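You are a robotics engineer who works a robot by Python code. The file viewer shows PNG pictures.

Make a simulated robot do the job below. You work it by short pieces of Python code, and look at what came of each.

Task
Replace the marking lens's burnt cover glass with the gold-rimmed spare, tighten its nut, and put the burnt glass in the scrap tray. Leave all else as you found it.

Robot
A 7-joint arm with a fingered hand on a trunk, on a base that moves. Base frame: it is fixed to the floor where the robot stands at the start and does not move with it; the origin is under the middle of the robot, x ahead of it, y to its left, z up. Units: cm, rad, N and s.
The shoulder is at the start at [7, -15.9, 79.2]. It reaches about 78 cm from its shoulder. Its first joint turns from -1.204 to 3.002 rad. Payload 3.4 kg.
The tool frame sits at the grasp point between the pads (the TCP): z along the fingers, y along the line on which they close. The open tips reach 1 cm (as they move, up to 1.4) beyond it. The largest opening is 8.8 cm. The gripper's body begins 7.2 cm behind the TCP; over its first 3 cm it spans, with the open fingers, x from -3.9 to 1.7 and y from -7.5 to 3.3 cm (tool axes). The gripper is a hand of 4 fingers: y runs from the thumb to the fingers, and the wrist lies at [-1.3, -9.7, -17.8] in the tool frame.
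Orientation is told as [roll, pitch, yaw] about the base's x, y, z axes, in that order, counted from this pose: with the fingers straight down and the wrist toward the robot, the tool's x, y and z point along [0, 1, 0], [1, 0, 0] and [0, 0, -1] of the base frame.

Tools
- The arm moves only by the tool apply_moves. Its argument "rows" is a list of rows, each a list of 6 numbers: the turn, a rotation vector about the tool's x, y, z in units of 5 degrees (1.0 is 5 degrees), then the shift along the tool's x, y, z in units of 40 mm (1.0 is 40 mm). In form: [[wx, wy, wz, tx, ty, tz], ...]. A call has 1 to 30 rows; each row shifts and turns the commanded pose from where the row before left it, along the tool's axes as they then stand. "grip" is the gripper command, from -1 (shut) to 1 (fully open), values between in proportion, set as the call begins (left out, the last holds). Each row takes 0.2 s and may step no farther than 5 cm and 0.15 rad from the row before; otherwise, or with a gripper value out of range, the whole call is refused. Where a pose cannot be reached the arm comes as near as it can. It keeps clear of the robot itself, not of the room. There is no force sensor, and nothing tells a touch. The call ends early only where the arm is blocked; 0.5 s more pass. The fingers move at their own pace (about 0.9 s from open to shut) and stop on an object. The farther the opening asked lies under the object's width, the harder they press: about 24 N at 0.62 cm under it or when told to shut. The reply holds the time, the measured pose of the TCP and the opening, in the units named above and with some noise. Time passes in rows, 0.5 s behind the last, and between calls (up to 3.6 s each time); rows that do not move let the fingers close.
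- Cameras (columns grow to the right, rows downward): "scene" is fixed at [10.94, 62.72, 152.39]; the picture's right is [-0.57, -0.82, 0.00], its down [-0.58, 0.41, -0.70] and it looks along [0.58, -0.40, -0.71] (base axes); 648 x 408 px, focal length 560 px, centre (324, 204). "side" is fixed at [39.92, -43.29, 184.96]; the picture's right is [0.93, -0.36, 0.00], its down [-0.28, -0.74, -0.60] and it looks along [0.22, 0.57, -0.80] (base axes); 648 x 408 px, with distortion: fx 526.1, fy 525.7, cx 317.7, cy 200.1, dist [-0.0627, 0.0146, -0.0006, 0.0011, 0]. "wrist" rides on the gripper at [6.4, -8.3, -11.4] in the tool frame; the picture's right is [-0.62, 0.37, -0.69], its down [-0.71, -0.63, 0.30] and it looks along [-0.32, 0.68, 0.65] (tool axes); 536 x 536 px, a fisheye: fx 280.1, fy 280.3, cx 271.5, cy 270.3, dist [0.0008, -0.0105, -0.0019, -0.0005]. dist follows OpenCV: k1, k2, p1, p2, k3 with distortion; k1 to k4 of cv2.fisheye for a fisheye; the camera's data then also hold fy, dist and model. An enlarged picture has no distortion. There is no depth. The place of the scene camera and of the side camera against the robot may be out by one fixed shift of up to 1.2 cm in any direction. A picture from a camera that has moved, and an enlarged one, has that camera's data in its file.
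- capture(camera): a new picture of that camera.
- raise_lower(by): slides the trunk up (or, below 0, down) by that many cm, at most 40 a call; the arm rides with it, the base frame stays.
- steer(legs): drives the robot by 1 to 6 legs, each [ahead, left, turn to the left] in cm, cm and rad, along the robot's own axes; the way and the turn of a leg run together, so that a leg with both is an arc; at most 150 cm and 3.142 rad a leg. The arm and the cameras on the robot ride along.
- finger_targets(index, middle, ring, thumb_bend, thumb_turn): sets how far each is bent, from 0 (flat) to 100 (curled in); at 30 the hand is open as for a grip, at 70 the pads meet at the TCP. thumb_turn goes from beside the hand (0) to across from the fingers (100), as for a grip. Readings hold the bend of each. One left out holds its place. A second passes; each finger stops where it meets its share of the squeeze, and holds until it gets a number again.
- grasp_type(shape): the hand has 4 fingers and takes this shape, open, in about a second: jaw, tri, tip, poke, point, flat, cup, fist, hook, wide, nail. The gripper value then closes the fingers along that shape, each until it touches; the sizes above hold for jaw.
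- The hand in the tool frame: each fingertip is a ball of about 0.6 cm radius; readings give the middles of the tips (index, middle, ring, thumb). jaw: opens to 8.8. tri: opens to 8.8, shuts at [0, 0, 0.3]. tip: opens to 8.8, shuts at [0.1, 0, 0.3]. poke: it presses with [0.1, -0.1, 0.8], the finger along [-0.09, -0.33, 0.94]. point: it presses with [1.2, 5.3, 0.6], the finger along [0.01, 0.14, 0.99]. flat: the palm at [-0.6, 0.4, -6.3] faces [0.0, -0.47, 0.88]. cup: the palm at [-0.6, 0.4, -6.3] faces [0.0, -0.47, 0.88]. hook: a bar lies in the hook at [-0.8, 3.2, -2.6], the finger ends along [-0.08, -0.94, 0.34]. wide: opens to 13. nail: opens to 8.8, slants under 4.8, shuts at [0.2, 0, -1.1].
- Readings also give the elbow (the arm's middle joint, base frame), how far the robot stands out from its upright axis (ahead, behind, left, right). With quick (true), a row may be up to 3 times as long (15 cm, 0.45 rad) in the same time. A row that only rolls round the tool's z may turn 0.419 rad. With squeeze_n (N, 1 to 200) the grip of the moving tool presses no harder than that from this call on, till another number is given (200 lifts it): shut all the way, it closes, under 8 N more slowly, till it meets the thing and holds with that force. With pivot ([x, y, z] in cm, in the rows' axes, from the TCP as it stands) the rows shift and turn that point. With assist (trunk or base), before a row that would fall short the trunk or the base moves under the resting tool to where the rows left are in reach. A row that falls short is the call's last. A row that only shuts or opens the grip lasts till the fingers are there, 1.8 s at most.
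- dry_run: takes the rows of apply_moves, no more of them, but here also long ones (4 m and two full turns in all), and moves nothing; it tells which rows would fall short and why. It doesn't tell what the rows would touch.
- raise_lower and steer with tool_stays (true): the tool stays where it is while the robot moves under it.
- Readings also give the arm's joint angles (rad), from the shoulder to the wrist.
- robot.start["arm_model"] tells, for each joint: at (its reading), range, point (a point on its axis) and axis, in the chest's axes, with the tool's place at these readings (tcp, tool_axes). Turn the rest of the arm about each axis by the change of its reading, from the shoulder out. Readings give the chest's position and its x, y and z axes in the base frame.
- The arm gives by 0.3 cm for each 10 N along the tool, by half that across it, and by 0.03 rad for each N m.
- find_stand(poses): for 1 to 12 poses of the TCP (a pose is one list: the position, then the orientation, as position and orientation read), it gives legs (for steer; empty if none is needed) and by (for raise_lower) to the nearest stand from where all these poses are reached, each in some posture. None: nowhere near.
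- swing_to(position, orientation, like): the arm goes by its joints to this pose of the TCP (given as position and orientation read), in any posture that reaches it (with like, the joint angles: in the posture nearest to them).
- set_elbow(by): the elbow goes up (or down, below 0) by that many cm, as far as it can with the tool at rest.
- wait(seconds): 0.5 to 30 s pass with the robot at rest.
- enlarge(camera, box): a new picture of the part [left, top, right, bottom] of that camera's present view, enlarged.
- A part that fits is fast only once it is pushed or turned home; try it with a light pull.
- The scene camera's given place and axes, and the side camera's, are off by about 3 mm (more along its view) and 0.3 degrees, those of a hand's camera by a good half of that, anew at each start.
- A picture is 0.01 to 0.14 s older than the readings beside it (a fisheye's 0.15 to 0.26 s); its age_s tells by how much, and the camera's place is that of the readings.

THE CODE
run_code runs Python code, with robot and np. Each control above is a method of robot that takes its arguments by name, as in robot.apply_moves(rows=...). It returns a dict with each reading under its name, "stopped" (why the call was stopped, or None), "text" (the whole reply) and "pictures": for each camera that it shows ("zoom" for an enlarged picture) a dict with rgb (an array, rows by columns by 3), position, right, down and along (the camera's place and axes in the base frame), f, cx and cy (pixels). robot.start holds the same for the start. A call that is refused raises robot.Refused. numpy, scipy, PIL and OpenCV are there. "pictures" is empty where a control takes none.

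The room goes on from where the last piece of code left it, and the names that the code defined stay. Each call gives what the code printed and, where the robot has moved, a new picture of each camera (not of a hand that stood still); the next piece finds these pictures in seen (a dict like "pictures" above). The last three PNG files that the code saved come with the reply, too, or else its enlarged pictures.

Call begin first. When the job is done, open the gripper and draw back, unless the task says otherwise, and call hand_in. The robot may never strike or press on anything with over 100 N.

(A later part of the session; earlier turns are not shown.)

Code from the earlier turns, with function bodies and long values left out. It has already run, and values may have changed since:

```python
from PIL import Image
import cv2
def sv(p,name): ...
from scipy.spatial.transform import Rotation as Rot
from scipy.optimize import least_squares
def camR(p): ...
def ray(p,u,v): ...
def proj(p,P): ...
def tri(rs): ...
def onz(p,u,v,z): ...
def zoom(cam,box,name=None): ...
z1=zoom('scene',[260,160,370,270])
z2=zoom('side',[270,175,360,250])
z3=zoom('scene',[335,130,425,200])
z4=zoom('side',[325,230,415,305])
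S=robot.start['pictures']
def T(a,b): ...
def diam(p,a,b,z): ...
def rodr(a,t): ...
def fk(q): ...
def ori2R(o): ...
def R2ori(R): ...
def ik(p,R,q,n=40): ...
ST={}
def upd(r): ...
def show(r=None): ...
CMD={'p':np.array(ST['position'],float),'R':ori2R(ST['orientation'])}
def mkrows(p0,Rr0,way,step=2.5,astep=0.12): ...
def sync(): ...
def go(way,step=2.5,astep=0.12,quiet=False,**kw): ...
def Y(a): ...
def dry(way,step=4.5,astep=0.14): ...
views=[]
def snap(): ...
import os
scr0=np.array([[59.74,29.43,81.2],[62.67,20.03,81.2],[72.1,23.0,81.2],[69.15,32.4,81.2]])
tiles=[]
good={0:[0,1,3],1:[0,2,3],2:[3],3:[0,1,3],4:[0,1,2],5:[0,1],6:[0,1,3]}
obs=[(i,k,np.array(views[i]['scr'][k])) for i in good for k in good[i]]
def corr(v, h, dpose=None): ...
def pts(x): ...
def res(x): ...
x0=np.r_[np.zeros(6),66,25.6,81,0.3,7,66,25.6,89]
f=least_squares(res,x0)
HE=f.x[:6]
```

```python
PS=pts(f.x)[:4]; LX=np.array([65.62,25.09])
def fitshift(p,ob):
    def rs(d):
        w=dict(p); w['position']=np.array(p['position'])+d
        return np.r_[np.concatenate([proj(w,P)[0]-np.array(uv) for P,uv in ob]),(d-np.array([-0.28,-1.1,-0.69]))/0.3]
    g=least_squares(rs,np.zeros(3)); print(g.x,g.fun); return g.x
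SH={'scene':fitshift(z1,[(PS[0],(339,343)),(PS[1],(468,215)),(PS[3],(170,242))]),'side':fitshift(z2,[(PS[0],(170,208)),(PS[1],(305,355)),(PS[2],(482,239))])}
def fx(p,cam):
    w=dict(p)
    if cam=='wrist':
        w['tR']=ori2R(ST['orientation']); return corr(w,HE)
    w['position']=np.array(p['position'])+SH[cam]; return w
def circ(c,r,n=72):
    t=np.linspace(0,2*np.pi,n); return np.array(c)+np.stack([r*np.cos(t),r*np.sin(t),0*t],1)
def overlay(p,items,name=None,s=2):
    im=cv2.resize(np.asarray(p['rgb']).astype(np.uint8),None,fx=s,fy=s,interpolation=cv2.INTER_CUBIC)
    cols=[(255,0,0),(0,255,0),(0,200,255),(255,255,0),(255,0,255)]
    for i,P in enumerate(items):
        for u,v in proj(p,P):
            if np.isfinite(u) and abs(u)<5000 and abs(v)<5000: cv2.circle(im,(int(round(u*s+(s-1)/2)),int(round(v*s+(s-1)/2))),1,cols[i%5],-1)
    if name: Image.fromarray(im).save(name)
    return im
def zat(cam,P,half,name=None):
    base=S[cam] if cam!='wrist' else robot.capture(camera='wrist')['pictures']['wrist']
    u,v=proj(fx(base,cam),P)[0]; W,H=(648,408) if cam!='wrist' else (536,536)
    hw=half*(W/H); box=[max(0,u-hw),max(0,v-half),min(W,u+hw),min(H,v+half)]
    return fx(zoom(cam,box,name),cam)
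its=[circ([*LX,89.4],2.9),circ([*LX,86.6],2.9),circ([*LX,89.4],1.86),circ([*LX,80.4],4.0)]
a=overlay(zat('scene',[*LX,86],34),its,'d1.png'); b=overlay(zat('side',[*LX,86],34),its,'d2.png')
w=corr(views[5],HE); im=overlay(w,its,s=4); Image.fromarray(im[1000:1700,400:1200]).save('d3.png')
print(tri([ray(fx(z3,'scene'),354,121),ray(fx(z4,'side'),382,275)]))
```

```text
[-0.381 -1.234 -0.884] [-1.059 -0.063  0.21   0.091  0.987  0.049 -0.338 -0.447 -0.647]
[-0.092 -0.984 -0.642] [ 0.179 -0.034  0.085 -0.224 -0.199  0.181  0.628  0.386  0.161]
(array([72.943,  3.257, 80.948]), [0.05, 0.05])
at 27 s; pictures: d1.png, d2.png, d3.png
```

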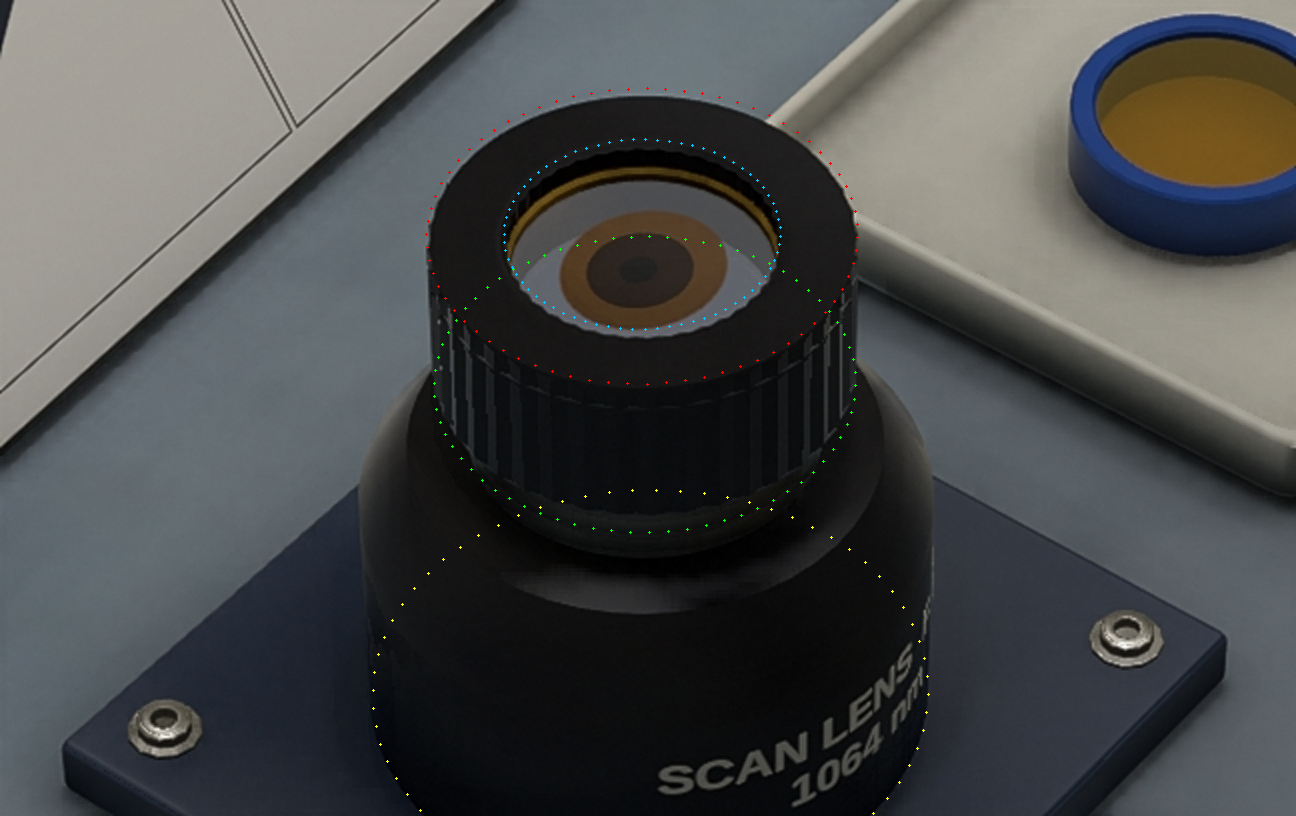

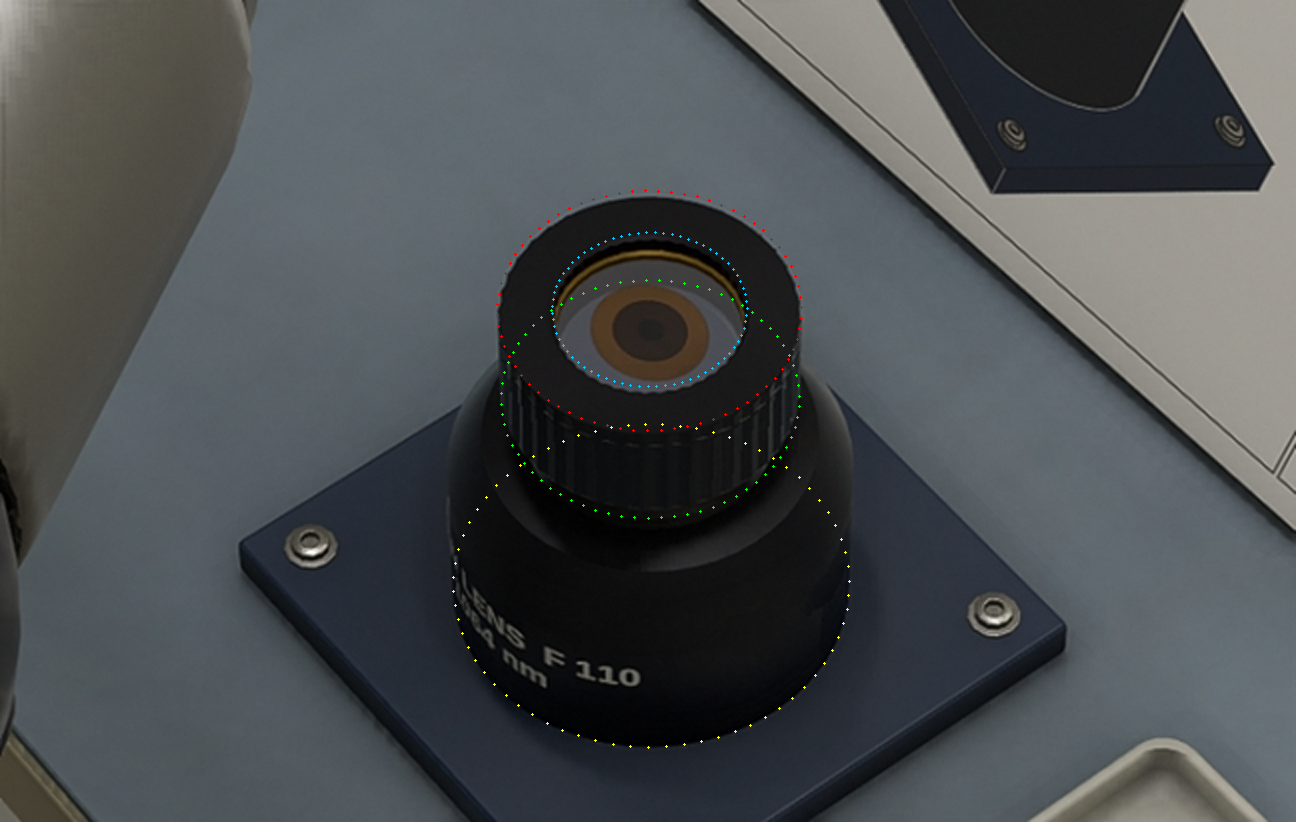

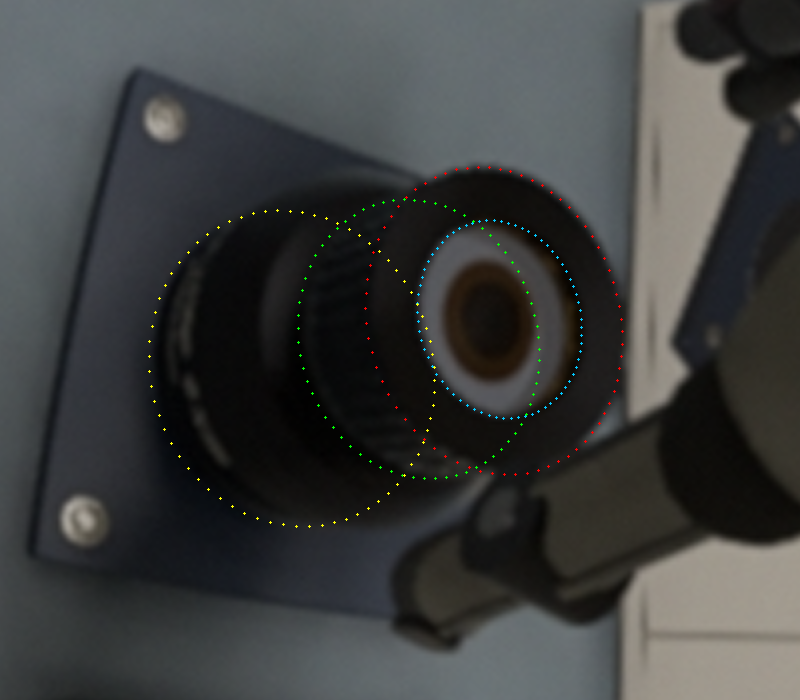

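```python
REF={c:zat(c,[*LX,86],34) for c in('scene','side')}
CMD['p']=CMD['p']+np.array([0.13,0.04,0.07])
go([([*LX,96],Y(-0.8))]); r=go([([*LX,88.65],Y(-0.8))],step=1.2); show()
zat('scene',[*LX,88],40,'d1.png'); zat('side',[*LX,88],40,'d2.png');
```

```text
cmd [65.62 25.09 96.  ] [ 0.   0.  -0.8] err [0.06 0.03 0.1 ] [ 0.004 -0.002 -0.   ] open 8.61
cmd [65.62 25.09 88.65] [ 0.   0.  -0.8] err [ 0.06  0.17 -0.16] [ 0.002 -0.001 -0.   ] open 8.61
t 31.6 pos [65.68, 25.26, 88.49] ori [0.002, 0.001, -0.8] open 8.61 stopped None
  q [2.602, -0.059, 0.45, 1.89, -1.04, -1.018, 2.224] elbow [44.17, 14.23, 126.03] bend [31.0, 30.0, 95.0, 30.0, 97.0]
  tips [[0.64, 4.82, 0.17], [-0.71, 4.98, 0.26], [-2.1, -0.62, -4.71], [0.0, -4.95, 0.09]]
at 32 s; pictures: scene, wrist, side, d1.png, d2.png
```

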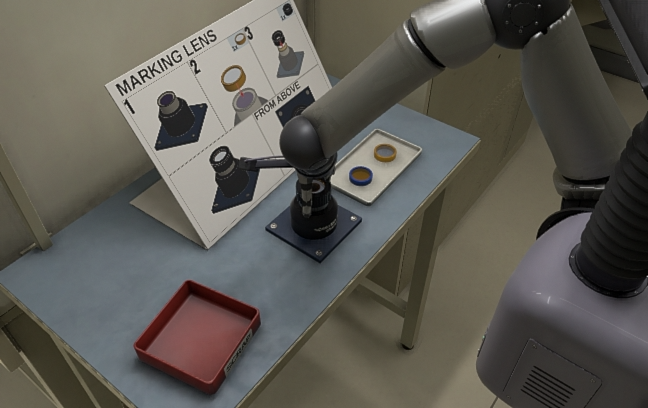

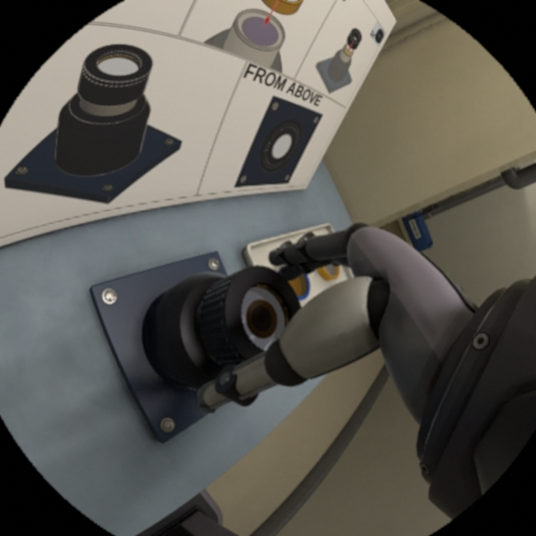

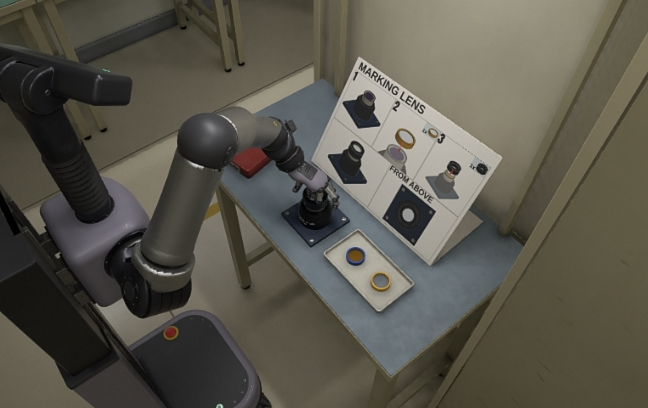

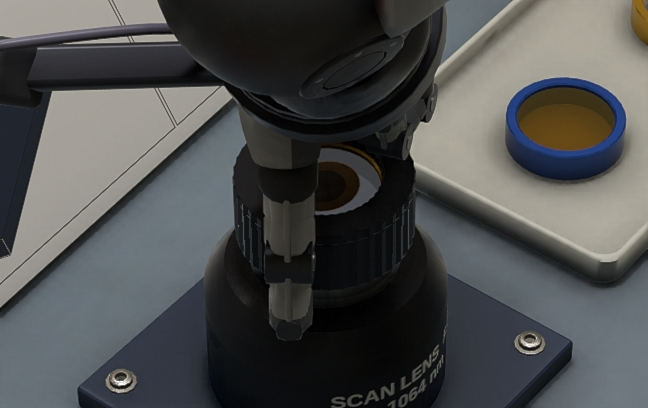

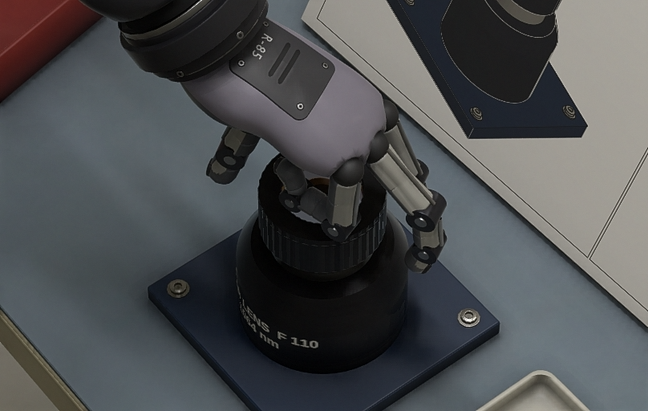

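```python
def grip(g,n=1,**kw):
    r=upd(robot.apply_moves(rows=[[0,0,0,0,0,0]]*n,grip=g,**kw)); show(); return r
grip(-1,2)
zat('scene',[*LX,88],40,'d1.png'); zat('side',[*LX,88],40,'d2.png'); W0=zat('wrist',[*LX,88],80,'d3.png')
```

```text
t 34.4 pos [65.65, 25.29, 88.48] ori [0.004, 0.003, -0.8] open 4.42 stopped None
  q [2.602, -0.058, 0.45, 1.892, -1.04, -1.016, 2.224] elbow [43.78, 14.13, 126.02] bend [48.0, 48.0, 100.0, 53.0, 99.0]
  tips [[0.79, 3.01, 0.28], [-0.69, 3.11, 0.27], [-2.12, -0.51, -5.26], [0.07, -3.25, 0.33]]
at 34 s; pictures: scene, wrist, side, d1.png, d2.png, d3.png
```

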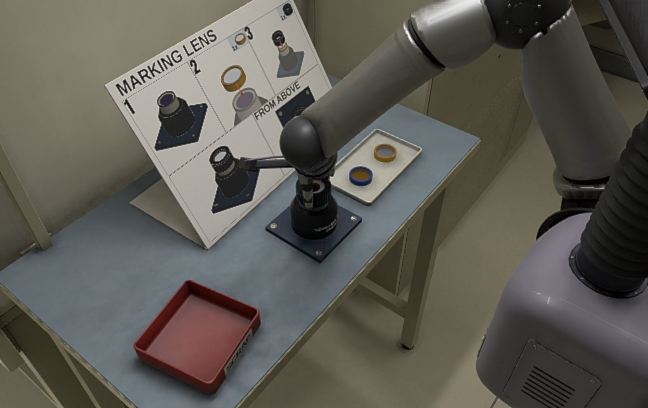

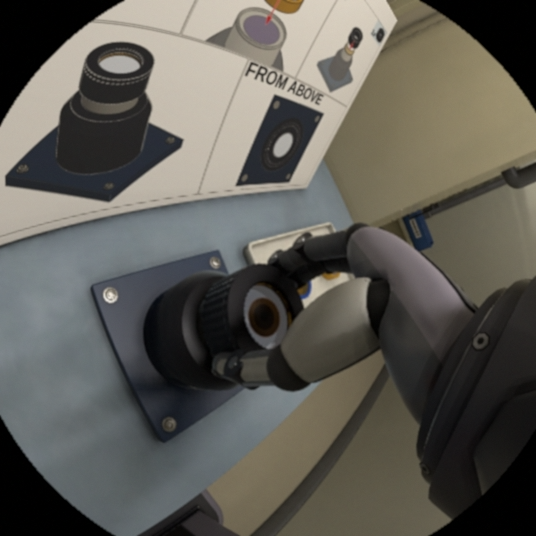

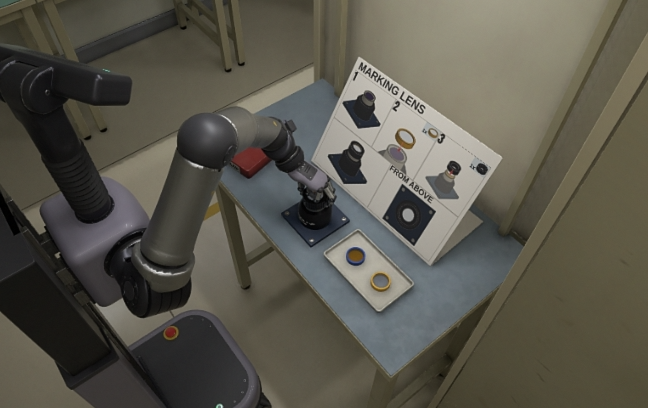

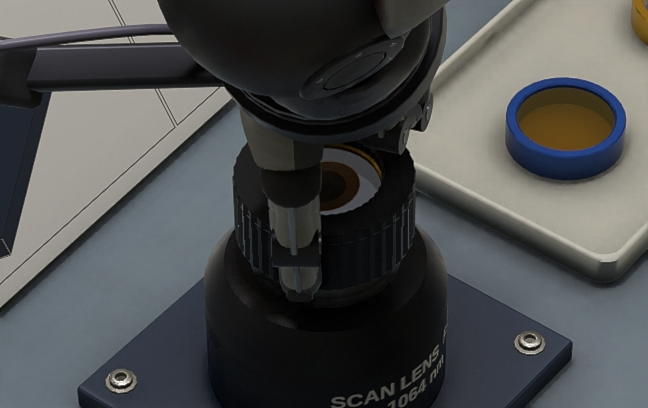

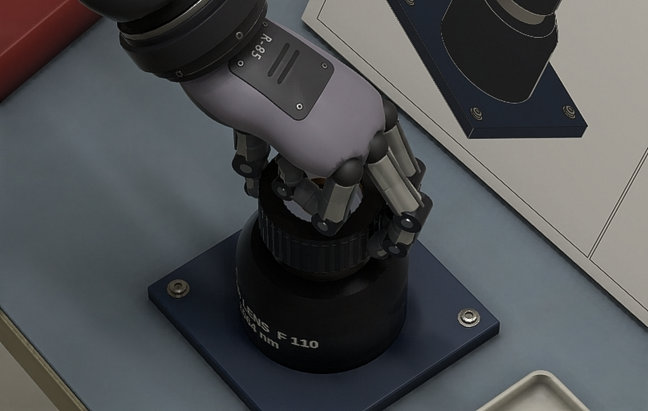

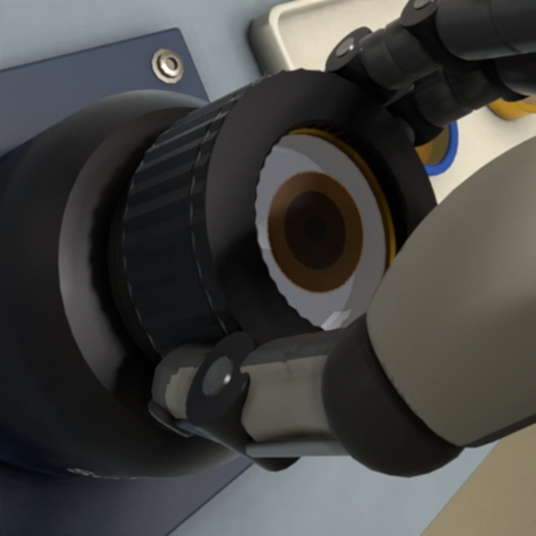

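```python
def bright(p,name,g=0.6):
    im=(np.asarray(p['rgb'])/255.)**g*255; Image.fromarray(im.astype(np.uint8)).save(name)
go([([*LX,88.65],Y(-0.2))],astep=0.08); show()
W1=zat('wrist',[*LX,88],80); bright(W0,'d1.png'); bright(W1,'d2.png'); zat('side',[*LX,88],40,'d3.png');
```

```text
cmd [65.62 25.09 88.65] [ 0.   0.  -0.2] err [-0.07  0.2   0.  ] [ 0.004 -0.001  0.008] open 4.26
t 36.7 pos [65.55, 25.29, 88.65] ori [0.004, 0.0, -0.192] open 4.26 stopped None
  q [2.707, 0.063, 0.398, 2.11, -1.429, -0.658, 1.991] elbow [42.44, 10.54, 127.26] bend [49.0, 48.0, 100.0, 55.0, 100.0]
  tips [[0.95, 2.87, 0.25], [-0.63, 3.08, 0.32], [-2.11, -0.24, -5.48], [-0.26, -3.24, 0.21]]
at 37 s; pictures: scene, wrist, side, d1.png, d2.png, d3.png
```

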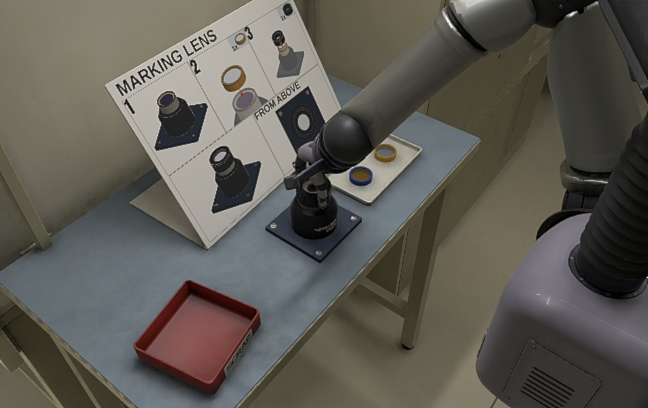

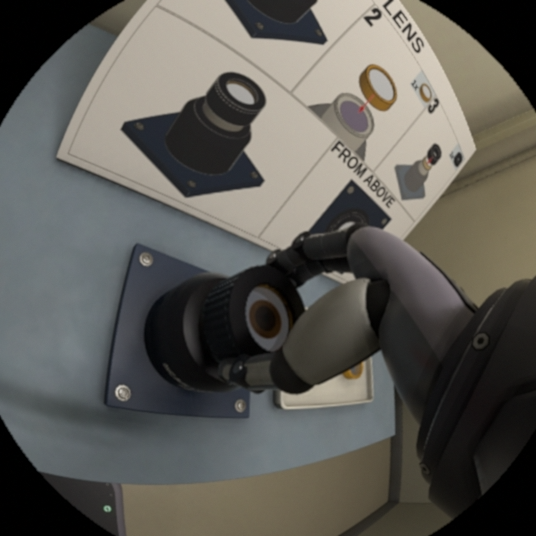

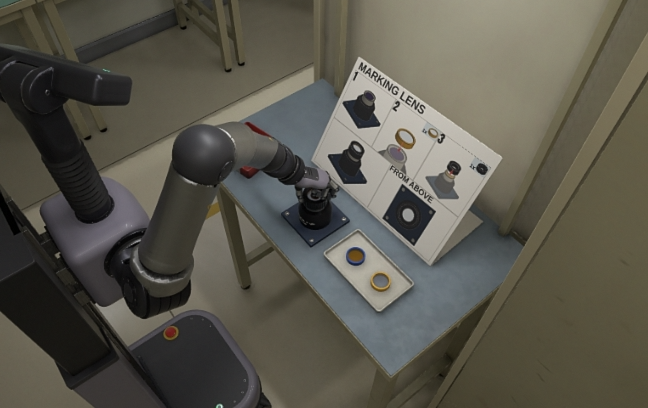

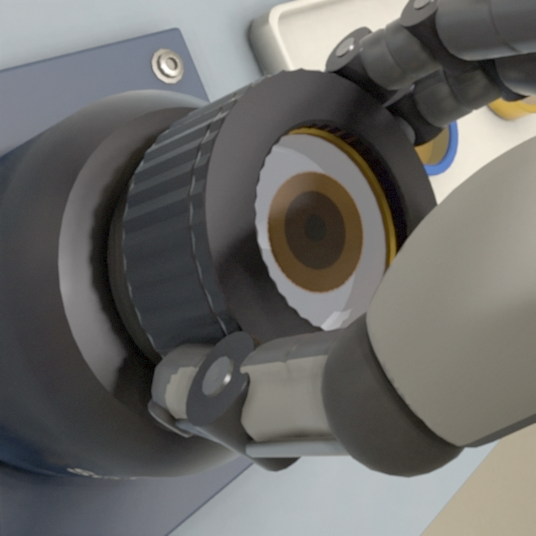

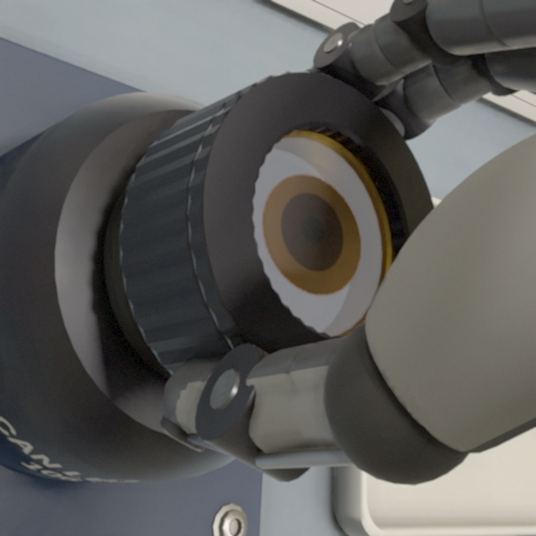

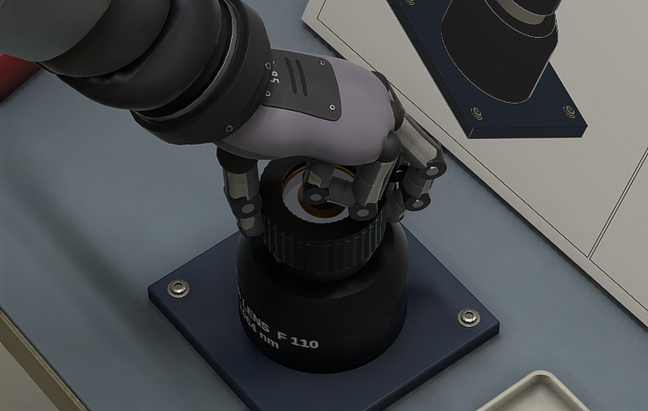

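```python
go([([*LX,88.7],Y(0.7))],astep=0.1); show()
W2=zat('wrist',[*LX,88],80); bright(W2,'d1.png')
go([([*LX,88.78],Y(1.6))],astep=0.1); show()
W3=zat('wrist',[*LX,88],80); bright(W3,'d2.png')
overlay(zat('scene',[*LX,86],34),[circ([*LX,89.25],2.9),circ([*LX,86.85],2.9)],'d3.png');
```

```text
cmd [65.62 25.09 88.7 ] [0.  0.  0.7] err [-0.08  0.03 -0.02] [0.    0.001 0.004] open 4.26
t 39.2 pos [65.54, 25.12, 88.68] ori [0.001, 0.001, 0.704] open 4.26 stopped None
  q [2.712, 0.384, 0.274, 2.15, -1.487, -0.195, 0.979] elbow [44.77, 1.41, 125.93] bend [48.0, 48.0, 100.0, 55.0, 99.0]
  tips [[0.91, 3.06, 0.26], [-0.68, 3.08, 0.3], [-2.11, -0.24, -5.48], [0.24, -3.11, 0.36]]
cmd [65.62 25.09 88.78] [0.  0.  1.6] err [-0.09  0.01 -0.07] [-0.003 -0.004 -0.003] open 4.26
t 41.5 pos [65.53, 25.1, 88.71] ori [-0.004, 0.003, 1.597] open 4.26 stopped None
  q [2.183, 0.906, 0.899, 1.84, -0.822, -0.799, -0.754] elbow [50.87, -8.16, 112.64] bend [48.0, 47.0, 100.0, 55.0, 99.0]
  tips [[0.91, 3.06, 0.26], [-0.68, 3.08, 0.3], [-2.11, -0.24, -5.48], [0.07, -3.14, 0.23]]
at 42 s; pictures: scene, wrist, side, d1.png, d2.png, d3.png
```

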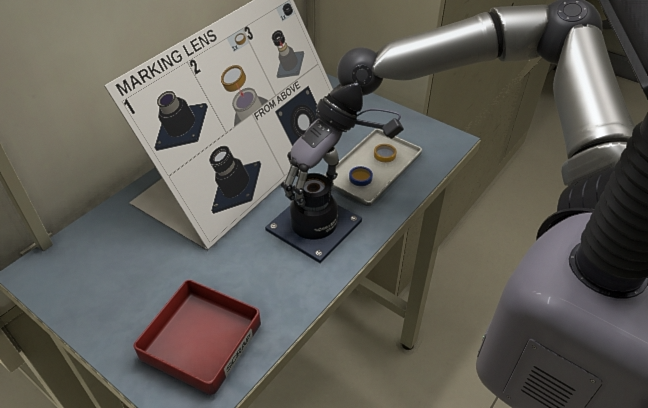

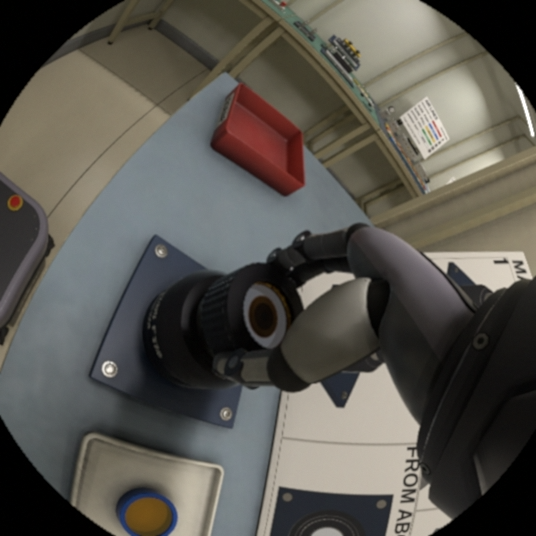

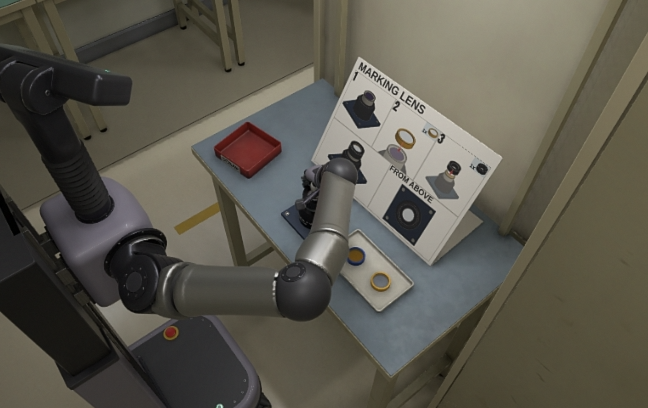

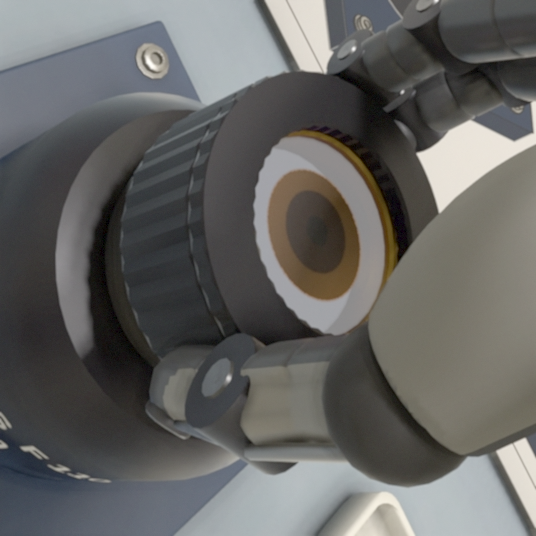

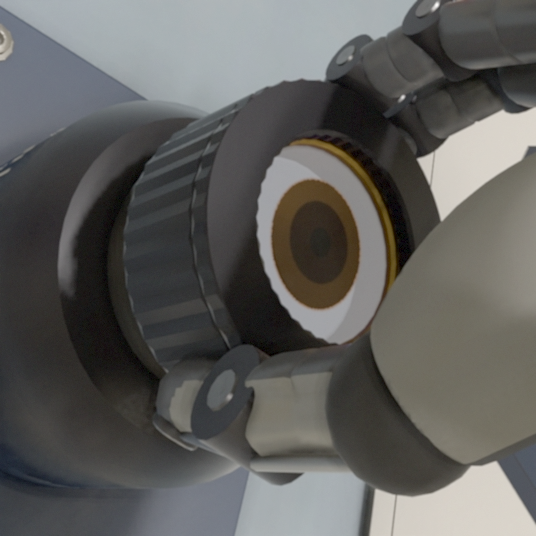

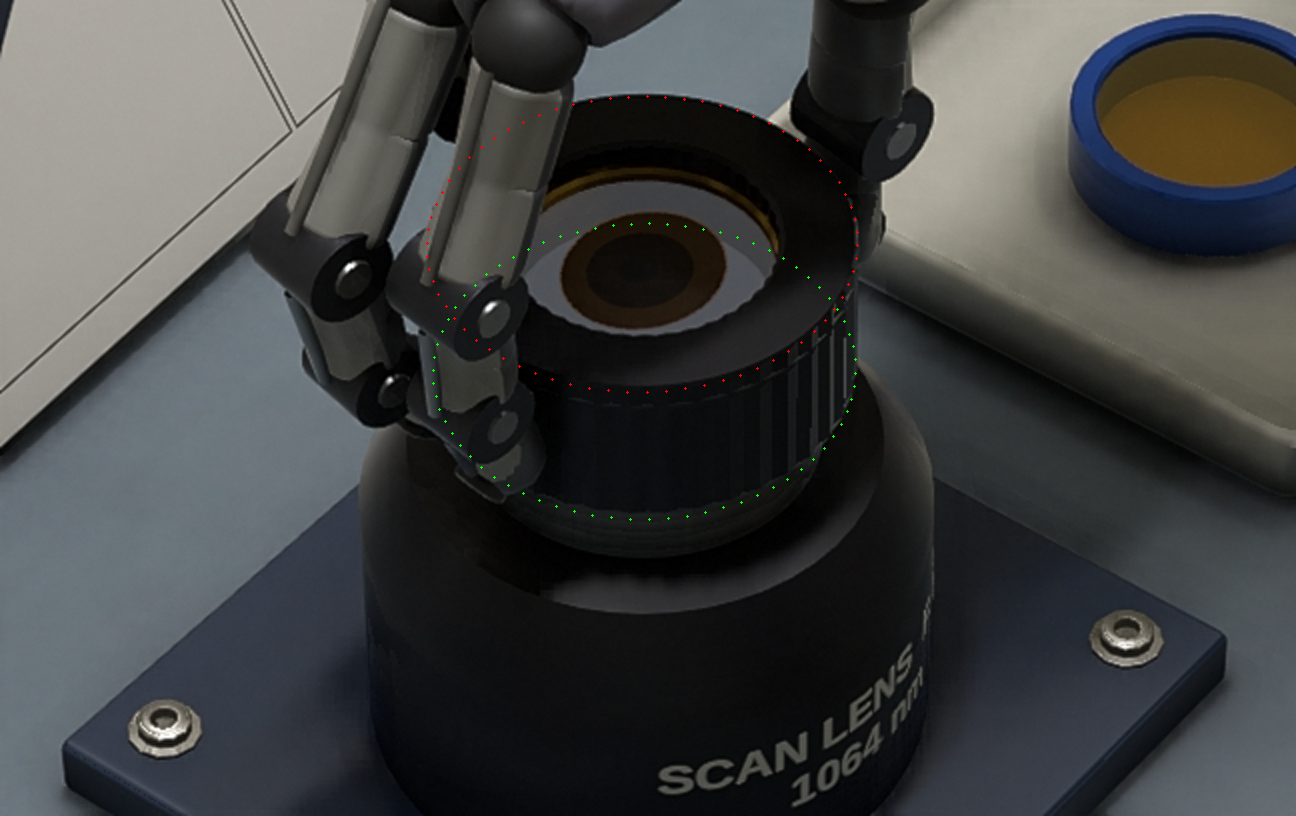

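```python
def nutz(name=None):
    p=zat('scene',[*LX,86],34)
    if name:
        a=(np.asarray(REF['scene']['rgb'])/255.)**0.6*255; b=(np.asarray(p['rgb'])/255.)**0.6*255
        im=np.hstack([a[10:300,190:460],b[10:300,190:460]]).astype(np.uint8)
        im=cv2.resize(im,None,fx=2.4,fy=2.4,interpolation=cv2.INTER_CUBIC); Image.fromarray(im).save(name)
    # edge of the hole's near side and the far top edge, in rows
    def edges(q):
        g=np.asarray(q['rgb']).astype(float).mean(2); out=[]
        for (x0,x1,y0,y1) in [(312,332,10,62),(312,332,135,180)]:
            pr=g[y0:y1,x0:x1].mean(1); d=-np.diff(pr); k=d.argmax(); w=d[max(0,k-2):k+3].clip(0); out.append(y0+(w*np.arange(max(0,k-2),max(0,k-2)+len(w))).sum()/w.sum())
        return np.array(out)
    e=edges(REF['scene'])-edges(p); sc_=(proj(p,[*LX,89])-proj(p,[*LX,90]))[0,1]
    print('nut rise cm (far edge, hole edge)',e/sc_); return p
nutz()
go([([*LX,89.03],Y(1.6))]); show(); nutz('d1.png');
```

```text
nut rise cm (far edge, hole edge) [0.034 0.038]
cmd [65.62 25.09 89.03] [0.  0.  1.6] err [-0.12  0.07 -0.26] [-0.001 -0.001 -0.001] open 4.26
t 42.0 pos [65.5, 25.16, 88.77] ori [-0.001, 0.001, 1.599] open 4.26 stopped None
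  q [2.185, 0.908, 0.899, 1.84, -0.82, -0.803, -0.754] elbow [50.8, -8.54, 112.54] bend [48.0, 47.0, 100.0, 55.0, 100.0]
  tips [[0.91, 3.06, 0.26], [-0.73, 3.13, 0.48], [-2.11, -0.24, -5.48], [0.07, -3.14, 0.23]]
nut rise cm (far edge, hole edge) [0.034 0.038]
at 42 s; pictures: scene, wrist, side, d1.png
```

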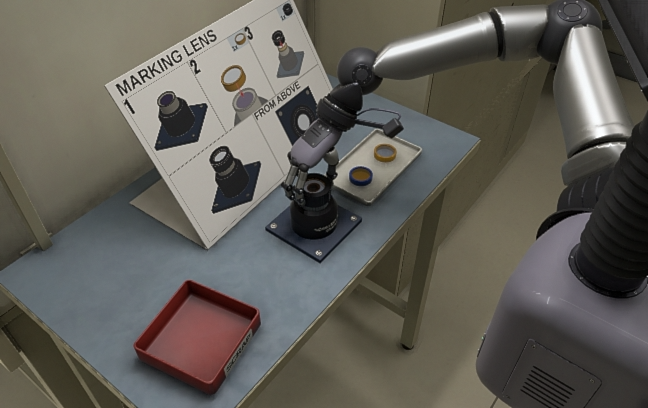

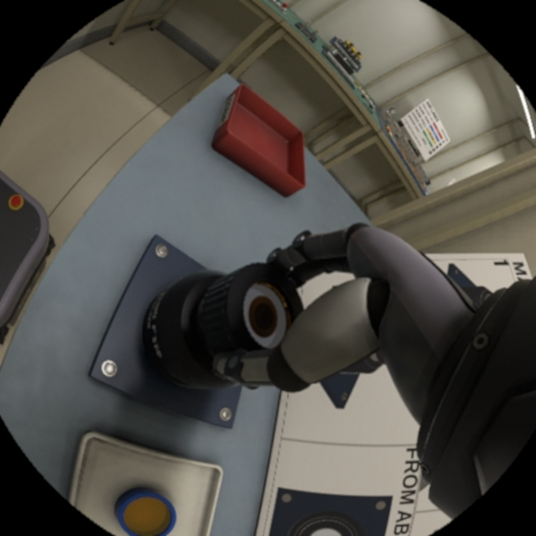

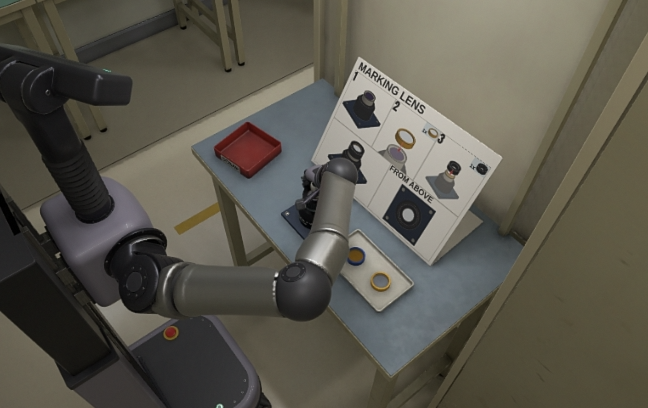

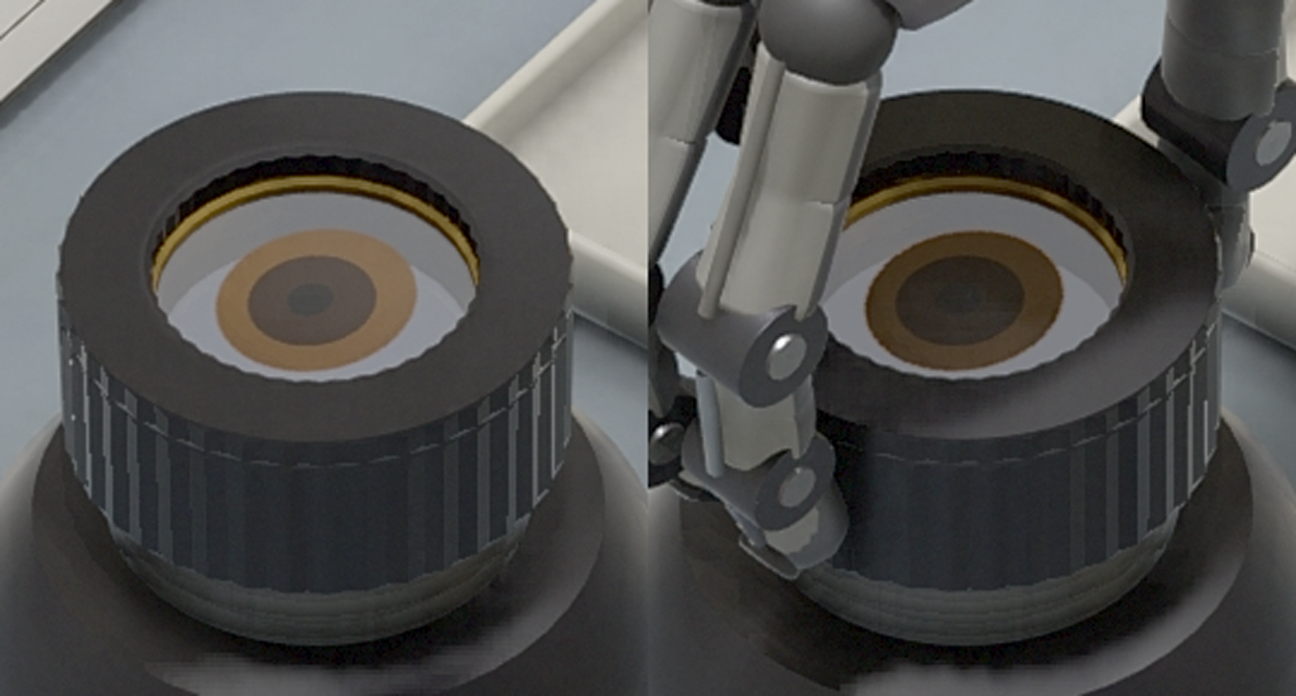

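```python
go([([*LX,88.72],Y(1.6))],quiet=True)
grip(1,1)
go([([*LX,88.7],Y(0.4)),([*LX,88.7],Y(-0.8))],astep=0.14)
grip(-1,2)
go([([*LX,88.72],Y(0.4))],astep=0.1); show()
go([([*LX,88.74],Y(1.6))],astep=0.1); show(); nutz()
go([([*LX,89.0],Y(1.6))]); show(); nutz('d1.png');
```

```text
t 45.2 pos [65.61, 24.98, 88.68] ori [-0.004, 0.002, 1.6] open 8.2 stopped None
  q [2.185, 0.908, 0.899, 1.838, -0.819, -0.805, -0.756] elbow [50.66, -8.23, 112.71] bend [30.0, 30.0, 95.0, 35.0, 97.0]
  tips [[0.83, 4.94, 0.12], [-0.78, 4.99, 0.35], [-2.08, -0.62, -4.68], [-0.06, -5.01, 0.17]]
cmd [65.62 25.09 88.7 ] [ 0.   0.  -0.8] err [ 0.02 -0.04  0.04] [-0.001 -0.001 -0.003] open 8.19
t 51.4 pos [65.48, 25.11, 88.76] ori [-0.002, -0.001, -0.803] open 4.56 stopped None
  q [2.587, -0.023, 0.478, 1.888, -1.075, -1.058, 2.239] elbow [44.37, 13.54, 125.66] bend [48.0, 48.0, 98.0, 52.0, 100.0]
  tips [[0.7, 3.14, 0.26], [-0.87, 3.1, 0.31], [-2.1, -0.61, -5.04], [-0.05, -3.08, 0.38]]
cmd [65.62 25.09 88.72] [0.  0.  0.4] err [-0.15  0.01  0.16] [-0.005 -0.     0.002] open 4.39
t 54.5 pos [65.47, 25.1, 88.88] ori [-0.005, 0.002, 0.402] open 4.39 stopped None
  q [2.719, 0.318, 0.339, 2.183, -1.735, -0.398, 1.557] elbow [44.05, 3.06, 126.75] bend [47.0, 48.0, 100.0, 55.0, 100.0]
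  tips [[0.7, 3.14, 0.26], [-0.87, 3.1, 0.31], [-2.1, -0.33, -5.5], [-0.05, -3.08, 0.38]]
cmd [65.62 25.09 88.74] [0.  0.  1.6] err [-0.05  0.07  0.04] [-0.001  0.001 -0.002] open 4.36
t 57.5 pos [65.57, 25.16, 88.78] ori [0.001, 0.001, 1.598] open 4.36 stopped None
  q [2.183, 0.904, 0.906, 1.833, -0.815, -0.808, -0.754] elbow [51.01, -8.22, 112.52] bend [47.0, 47.0, 100.0, 55.0, 100.0]
  tips [[0.7, 3.14, 0.26], [-0.87, 3.1, 0.31], [-2.1, -0.33, -5.5], [-0.06, -3.08, 0.28]]
nut rise cm (far edge, hole edge) [0.071 0.075]
cmd [65.62 25.09 89.  ] [0.  0.  1.6] err [-0.04  0.06 -0.19] [-0.003  0.001  0.001] open 4.36
t 58.0 pos [65.58, 25.15, 88.81] ori [0.001, 0.003, 1.601] open 4.36 stopped None
  q [2.185, 0.904, 0.906, 1.833, -0.815, -0.812, -0.754] elbow [51.15, -8.01, 112.65] bend [47.0, 47.0, 100.0, 55.0, 100.0]
  tips [[0.7, 3.14, 0.26], [-0.87, 3.1, 0.31], [-2.1, -0.33, -5.5], [-0.06, -3.08, 0.28]]
nut rise cm (far edge, hole edge) [0.071 0.075]
at 58 s; pictures: scene, wrist, side, d1.png
```

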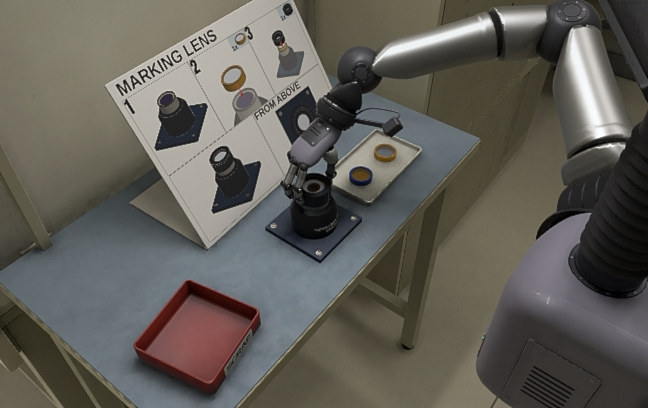

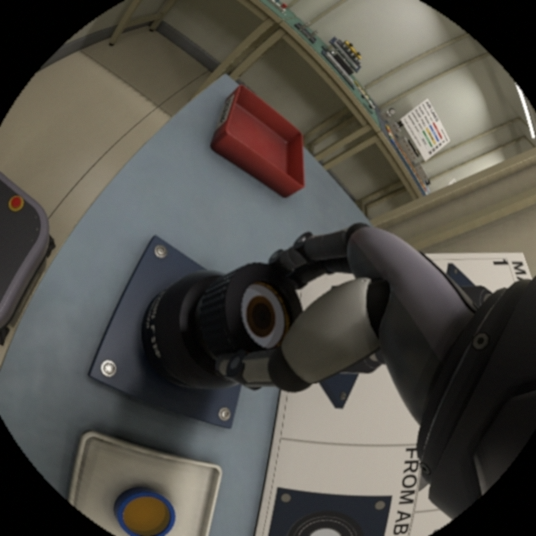

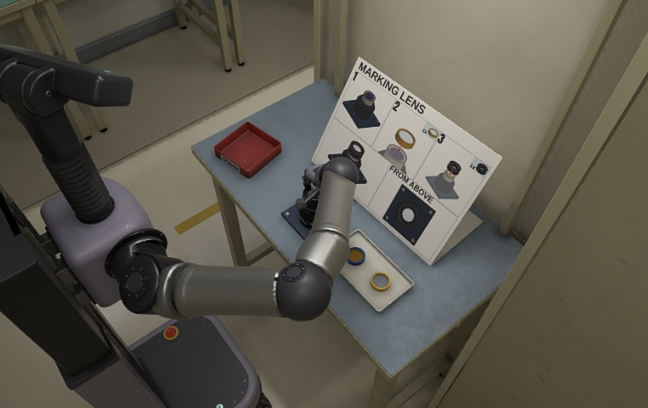

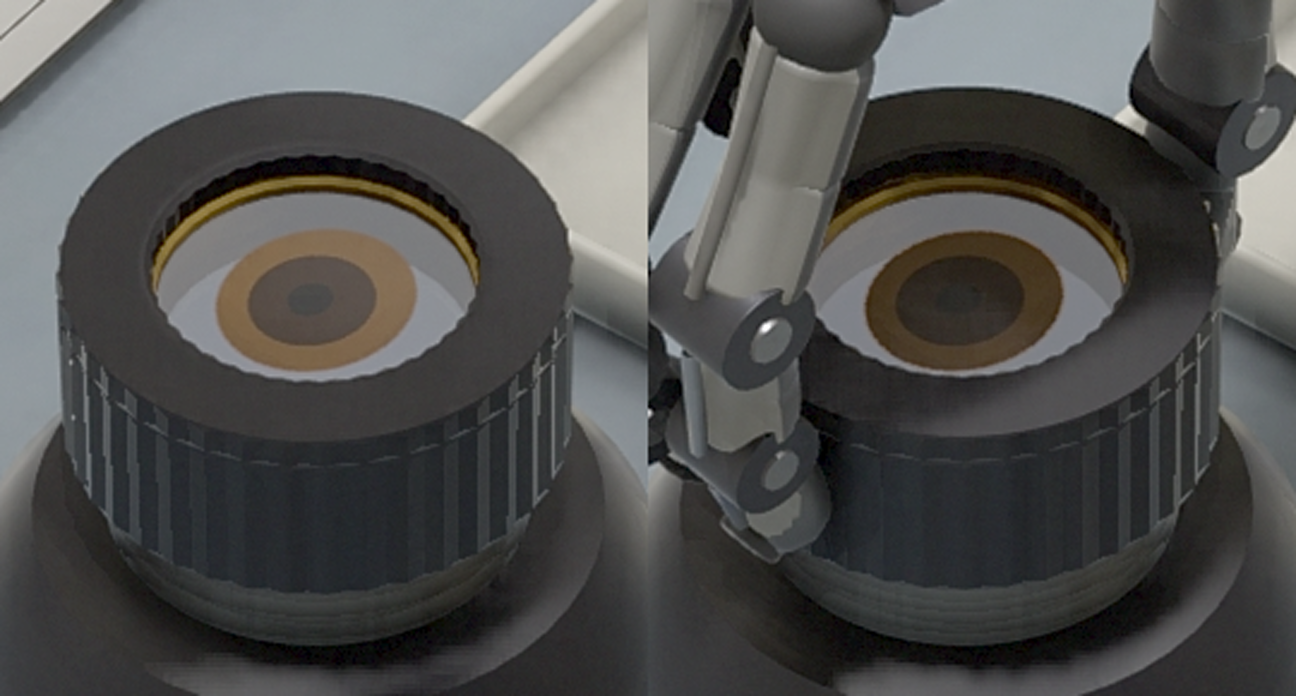

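```python
go([([*LX,88.72],Y(1.6))],quiet=True)
grip(1,1)
go([([*LX,88.6],Y(0.4)),([*LX,88.6],Y(-0.8))],astep=0.14)
grip(-1,2)
go([([*LX,88.62],Y(0.4))],astep=0.1); show()
go([([*LX,88.64],Y(1.6))],astep=0.1); show(); nutz()
go([([*LX,88.9],Y(1.6))]); show(); nutz('d1.png');
```

```text
t 60.0 pos [65.58, 25.14, 88.73] ori [-0.001, 0.004, 1.601] open 8.21 stopped None
  q [2.183, 0.902, 0.904, 1.833, -0.815, -0.808, -0.756] elbow [51.15, -8.01, 112.65] bend [30.0, 30.0, 95.0, 35.0, 97.0]
  tips [[0.72, 4.94, 0.18], [-0.71, 5.06, 0.39], [-2.06, -0.58, -4.68], [0.0, -4.96, 0.09]]
cmd [65.62 25.09 88.6 ] [ 0.   0.  -0.8] err [-0.08  0.21  0.08] [-0.005  0.004  0.005] open 8.22
t 66.7 pos [65.55, 25.32, 88.66] ori [-0.006, -0.001, -0.795] open 4.43 stopped None
  q [2.571, -0.005, 0.494, 1.887, -1.101, -1.075, 2.25] elbow [44.87, 12.97, 125.31] bend [48.0, 48.0, 99.0, 53.0, 99.0]
  tips [[0.78, 3.0, 0.34], [-0.66, 3.03, 0.3], [-2.1, -0.62, -5.21], [-0.02, -3.11, 0.33]]
cmd [65.62 25.09 88.62] [0.  0.  0.4] err [-0.12  0.2   0.07] [-0.003 -0.002  0.001] open 4.39
t 69.7 pos [65.5, 25.29, 88.69] ori [-0.004, -0.001, 0.401] open 4.39 stopped None
  q [2.709, 0.337, 0.353, 2.185, -1.758, -0.419, 1.571] elbow [44.34, 2.37, 126.33] bend [48.0, 48.0, 100.0, 53.0, 99.0]
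  tips [[0.78, 3.0, 0.34], [-0.66, 3.03, 0.3], [-2.13, -0.29, -5.45], [0.11, -3.06, 0.33]]
cmd [65.62 25.09 88.64] [0.  0.  1.6] err [-0.16  0.01 -0.05] [ 0.002 -0.007  0.003] open 4.36
t 73.0 pos [65.46, 25.1, 88.59] ori [-0.007, -0.002, 1.603] open 4.36 stopped None
  q [2.178, 0.909, 0.906, 1.84, -0.822, -0.798, -0.757] elbow [50.81, -8.1, 112.49] bend [48.0, 48.0, 100.0, 53.0, 100.0]
  tips [[0.78, 3.0, 0.34], [-0.66, 3.03, 0.3], [-2.13, -0.29, -5.45], [-0.03, -3.11, 0.32]]
nut rise cm (far edge, hole edge) [0.108 0.106]
cmd [65.62 25.09 88.9 ] [0.  0.  1.6] err [-0.16  0.   -0.29] [ 0.    -0.006  0.003] open 4.36
t 73.4 pos [65.46, 25.09, 88.61] ori [-0.006, 0.0, 1.603] open 4.36 stopped None
  q [2.18, 0.908, 0.906, 1.838, -0.82, -0.803, -0.757] elbow [50.81, -8.1, 112.49] bend [48.0, 48.0, 100.0, 53.0, 100.0]
  tips [[0.78, 3.0, 0.34], [-0.66, 3.03, 0.3], [-2.13, -0.29, -5.45], [-0.03, -3.11, 0.32]]
nut rise cm (far edge, hole edge) [0.109 0.106]
at 73 s; pictures: scene, wrist, side, d1.png
```

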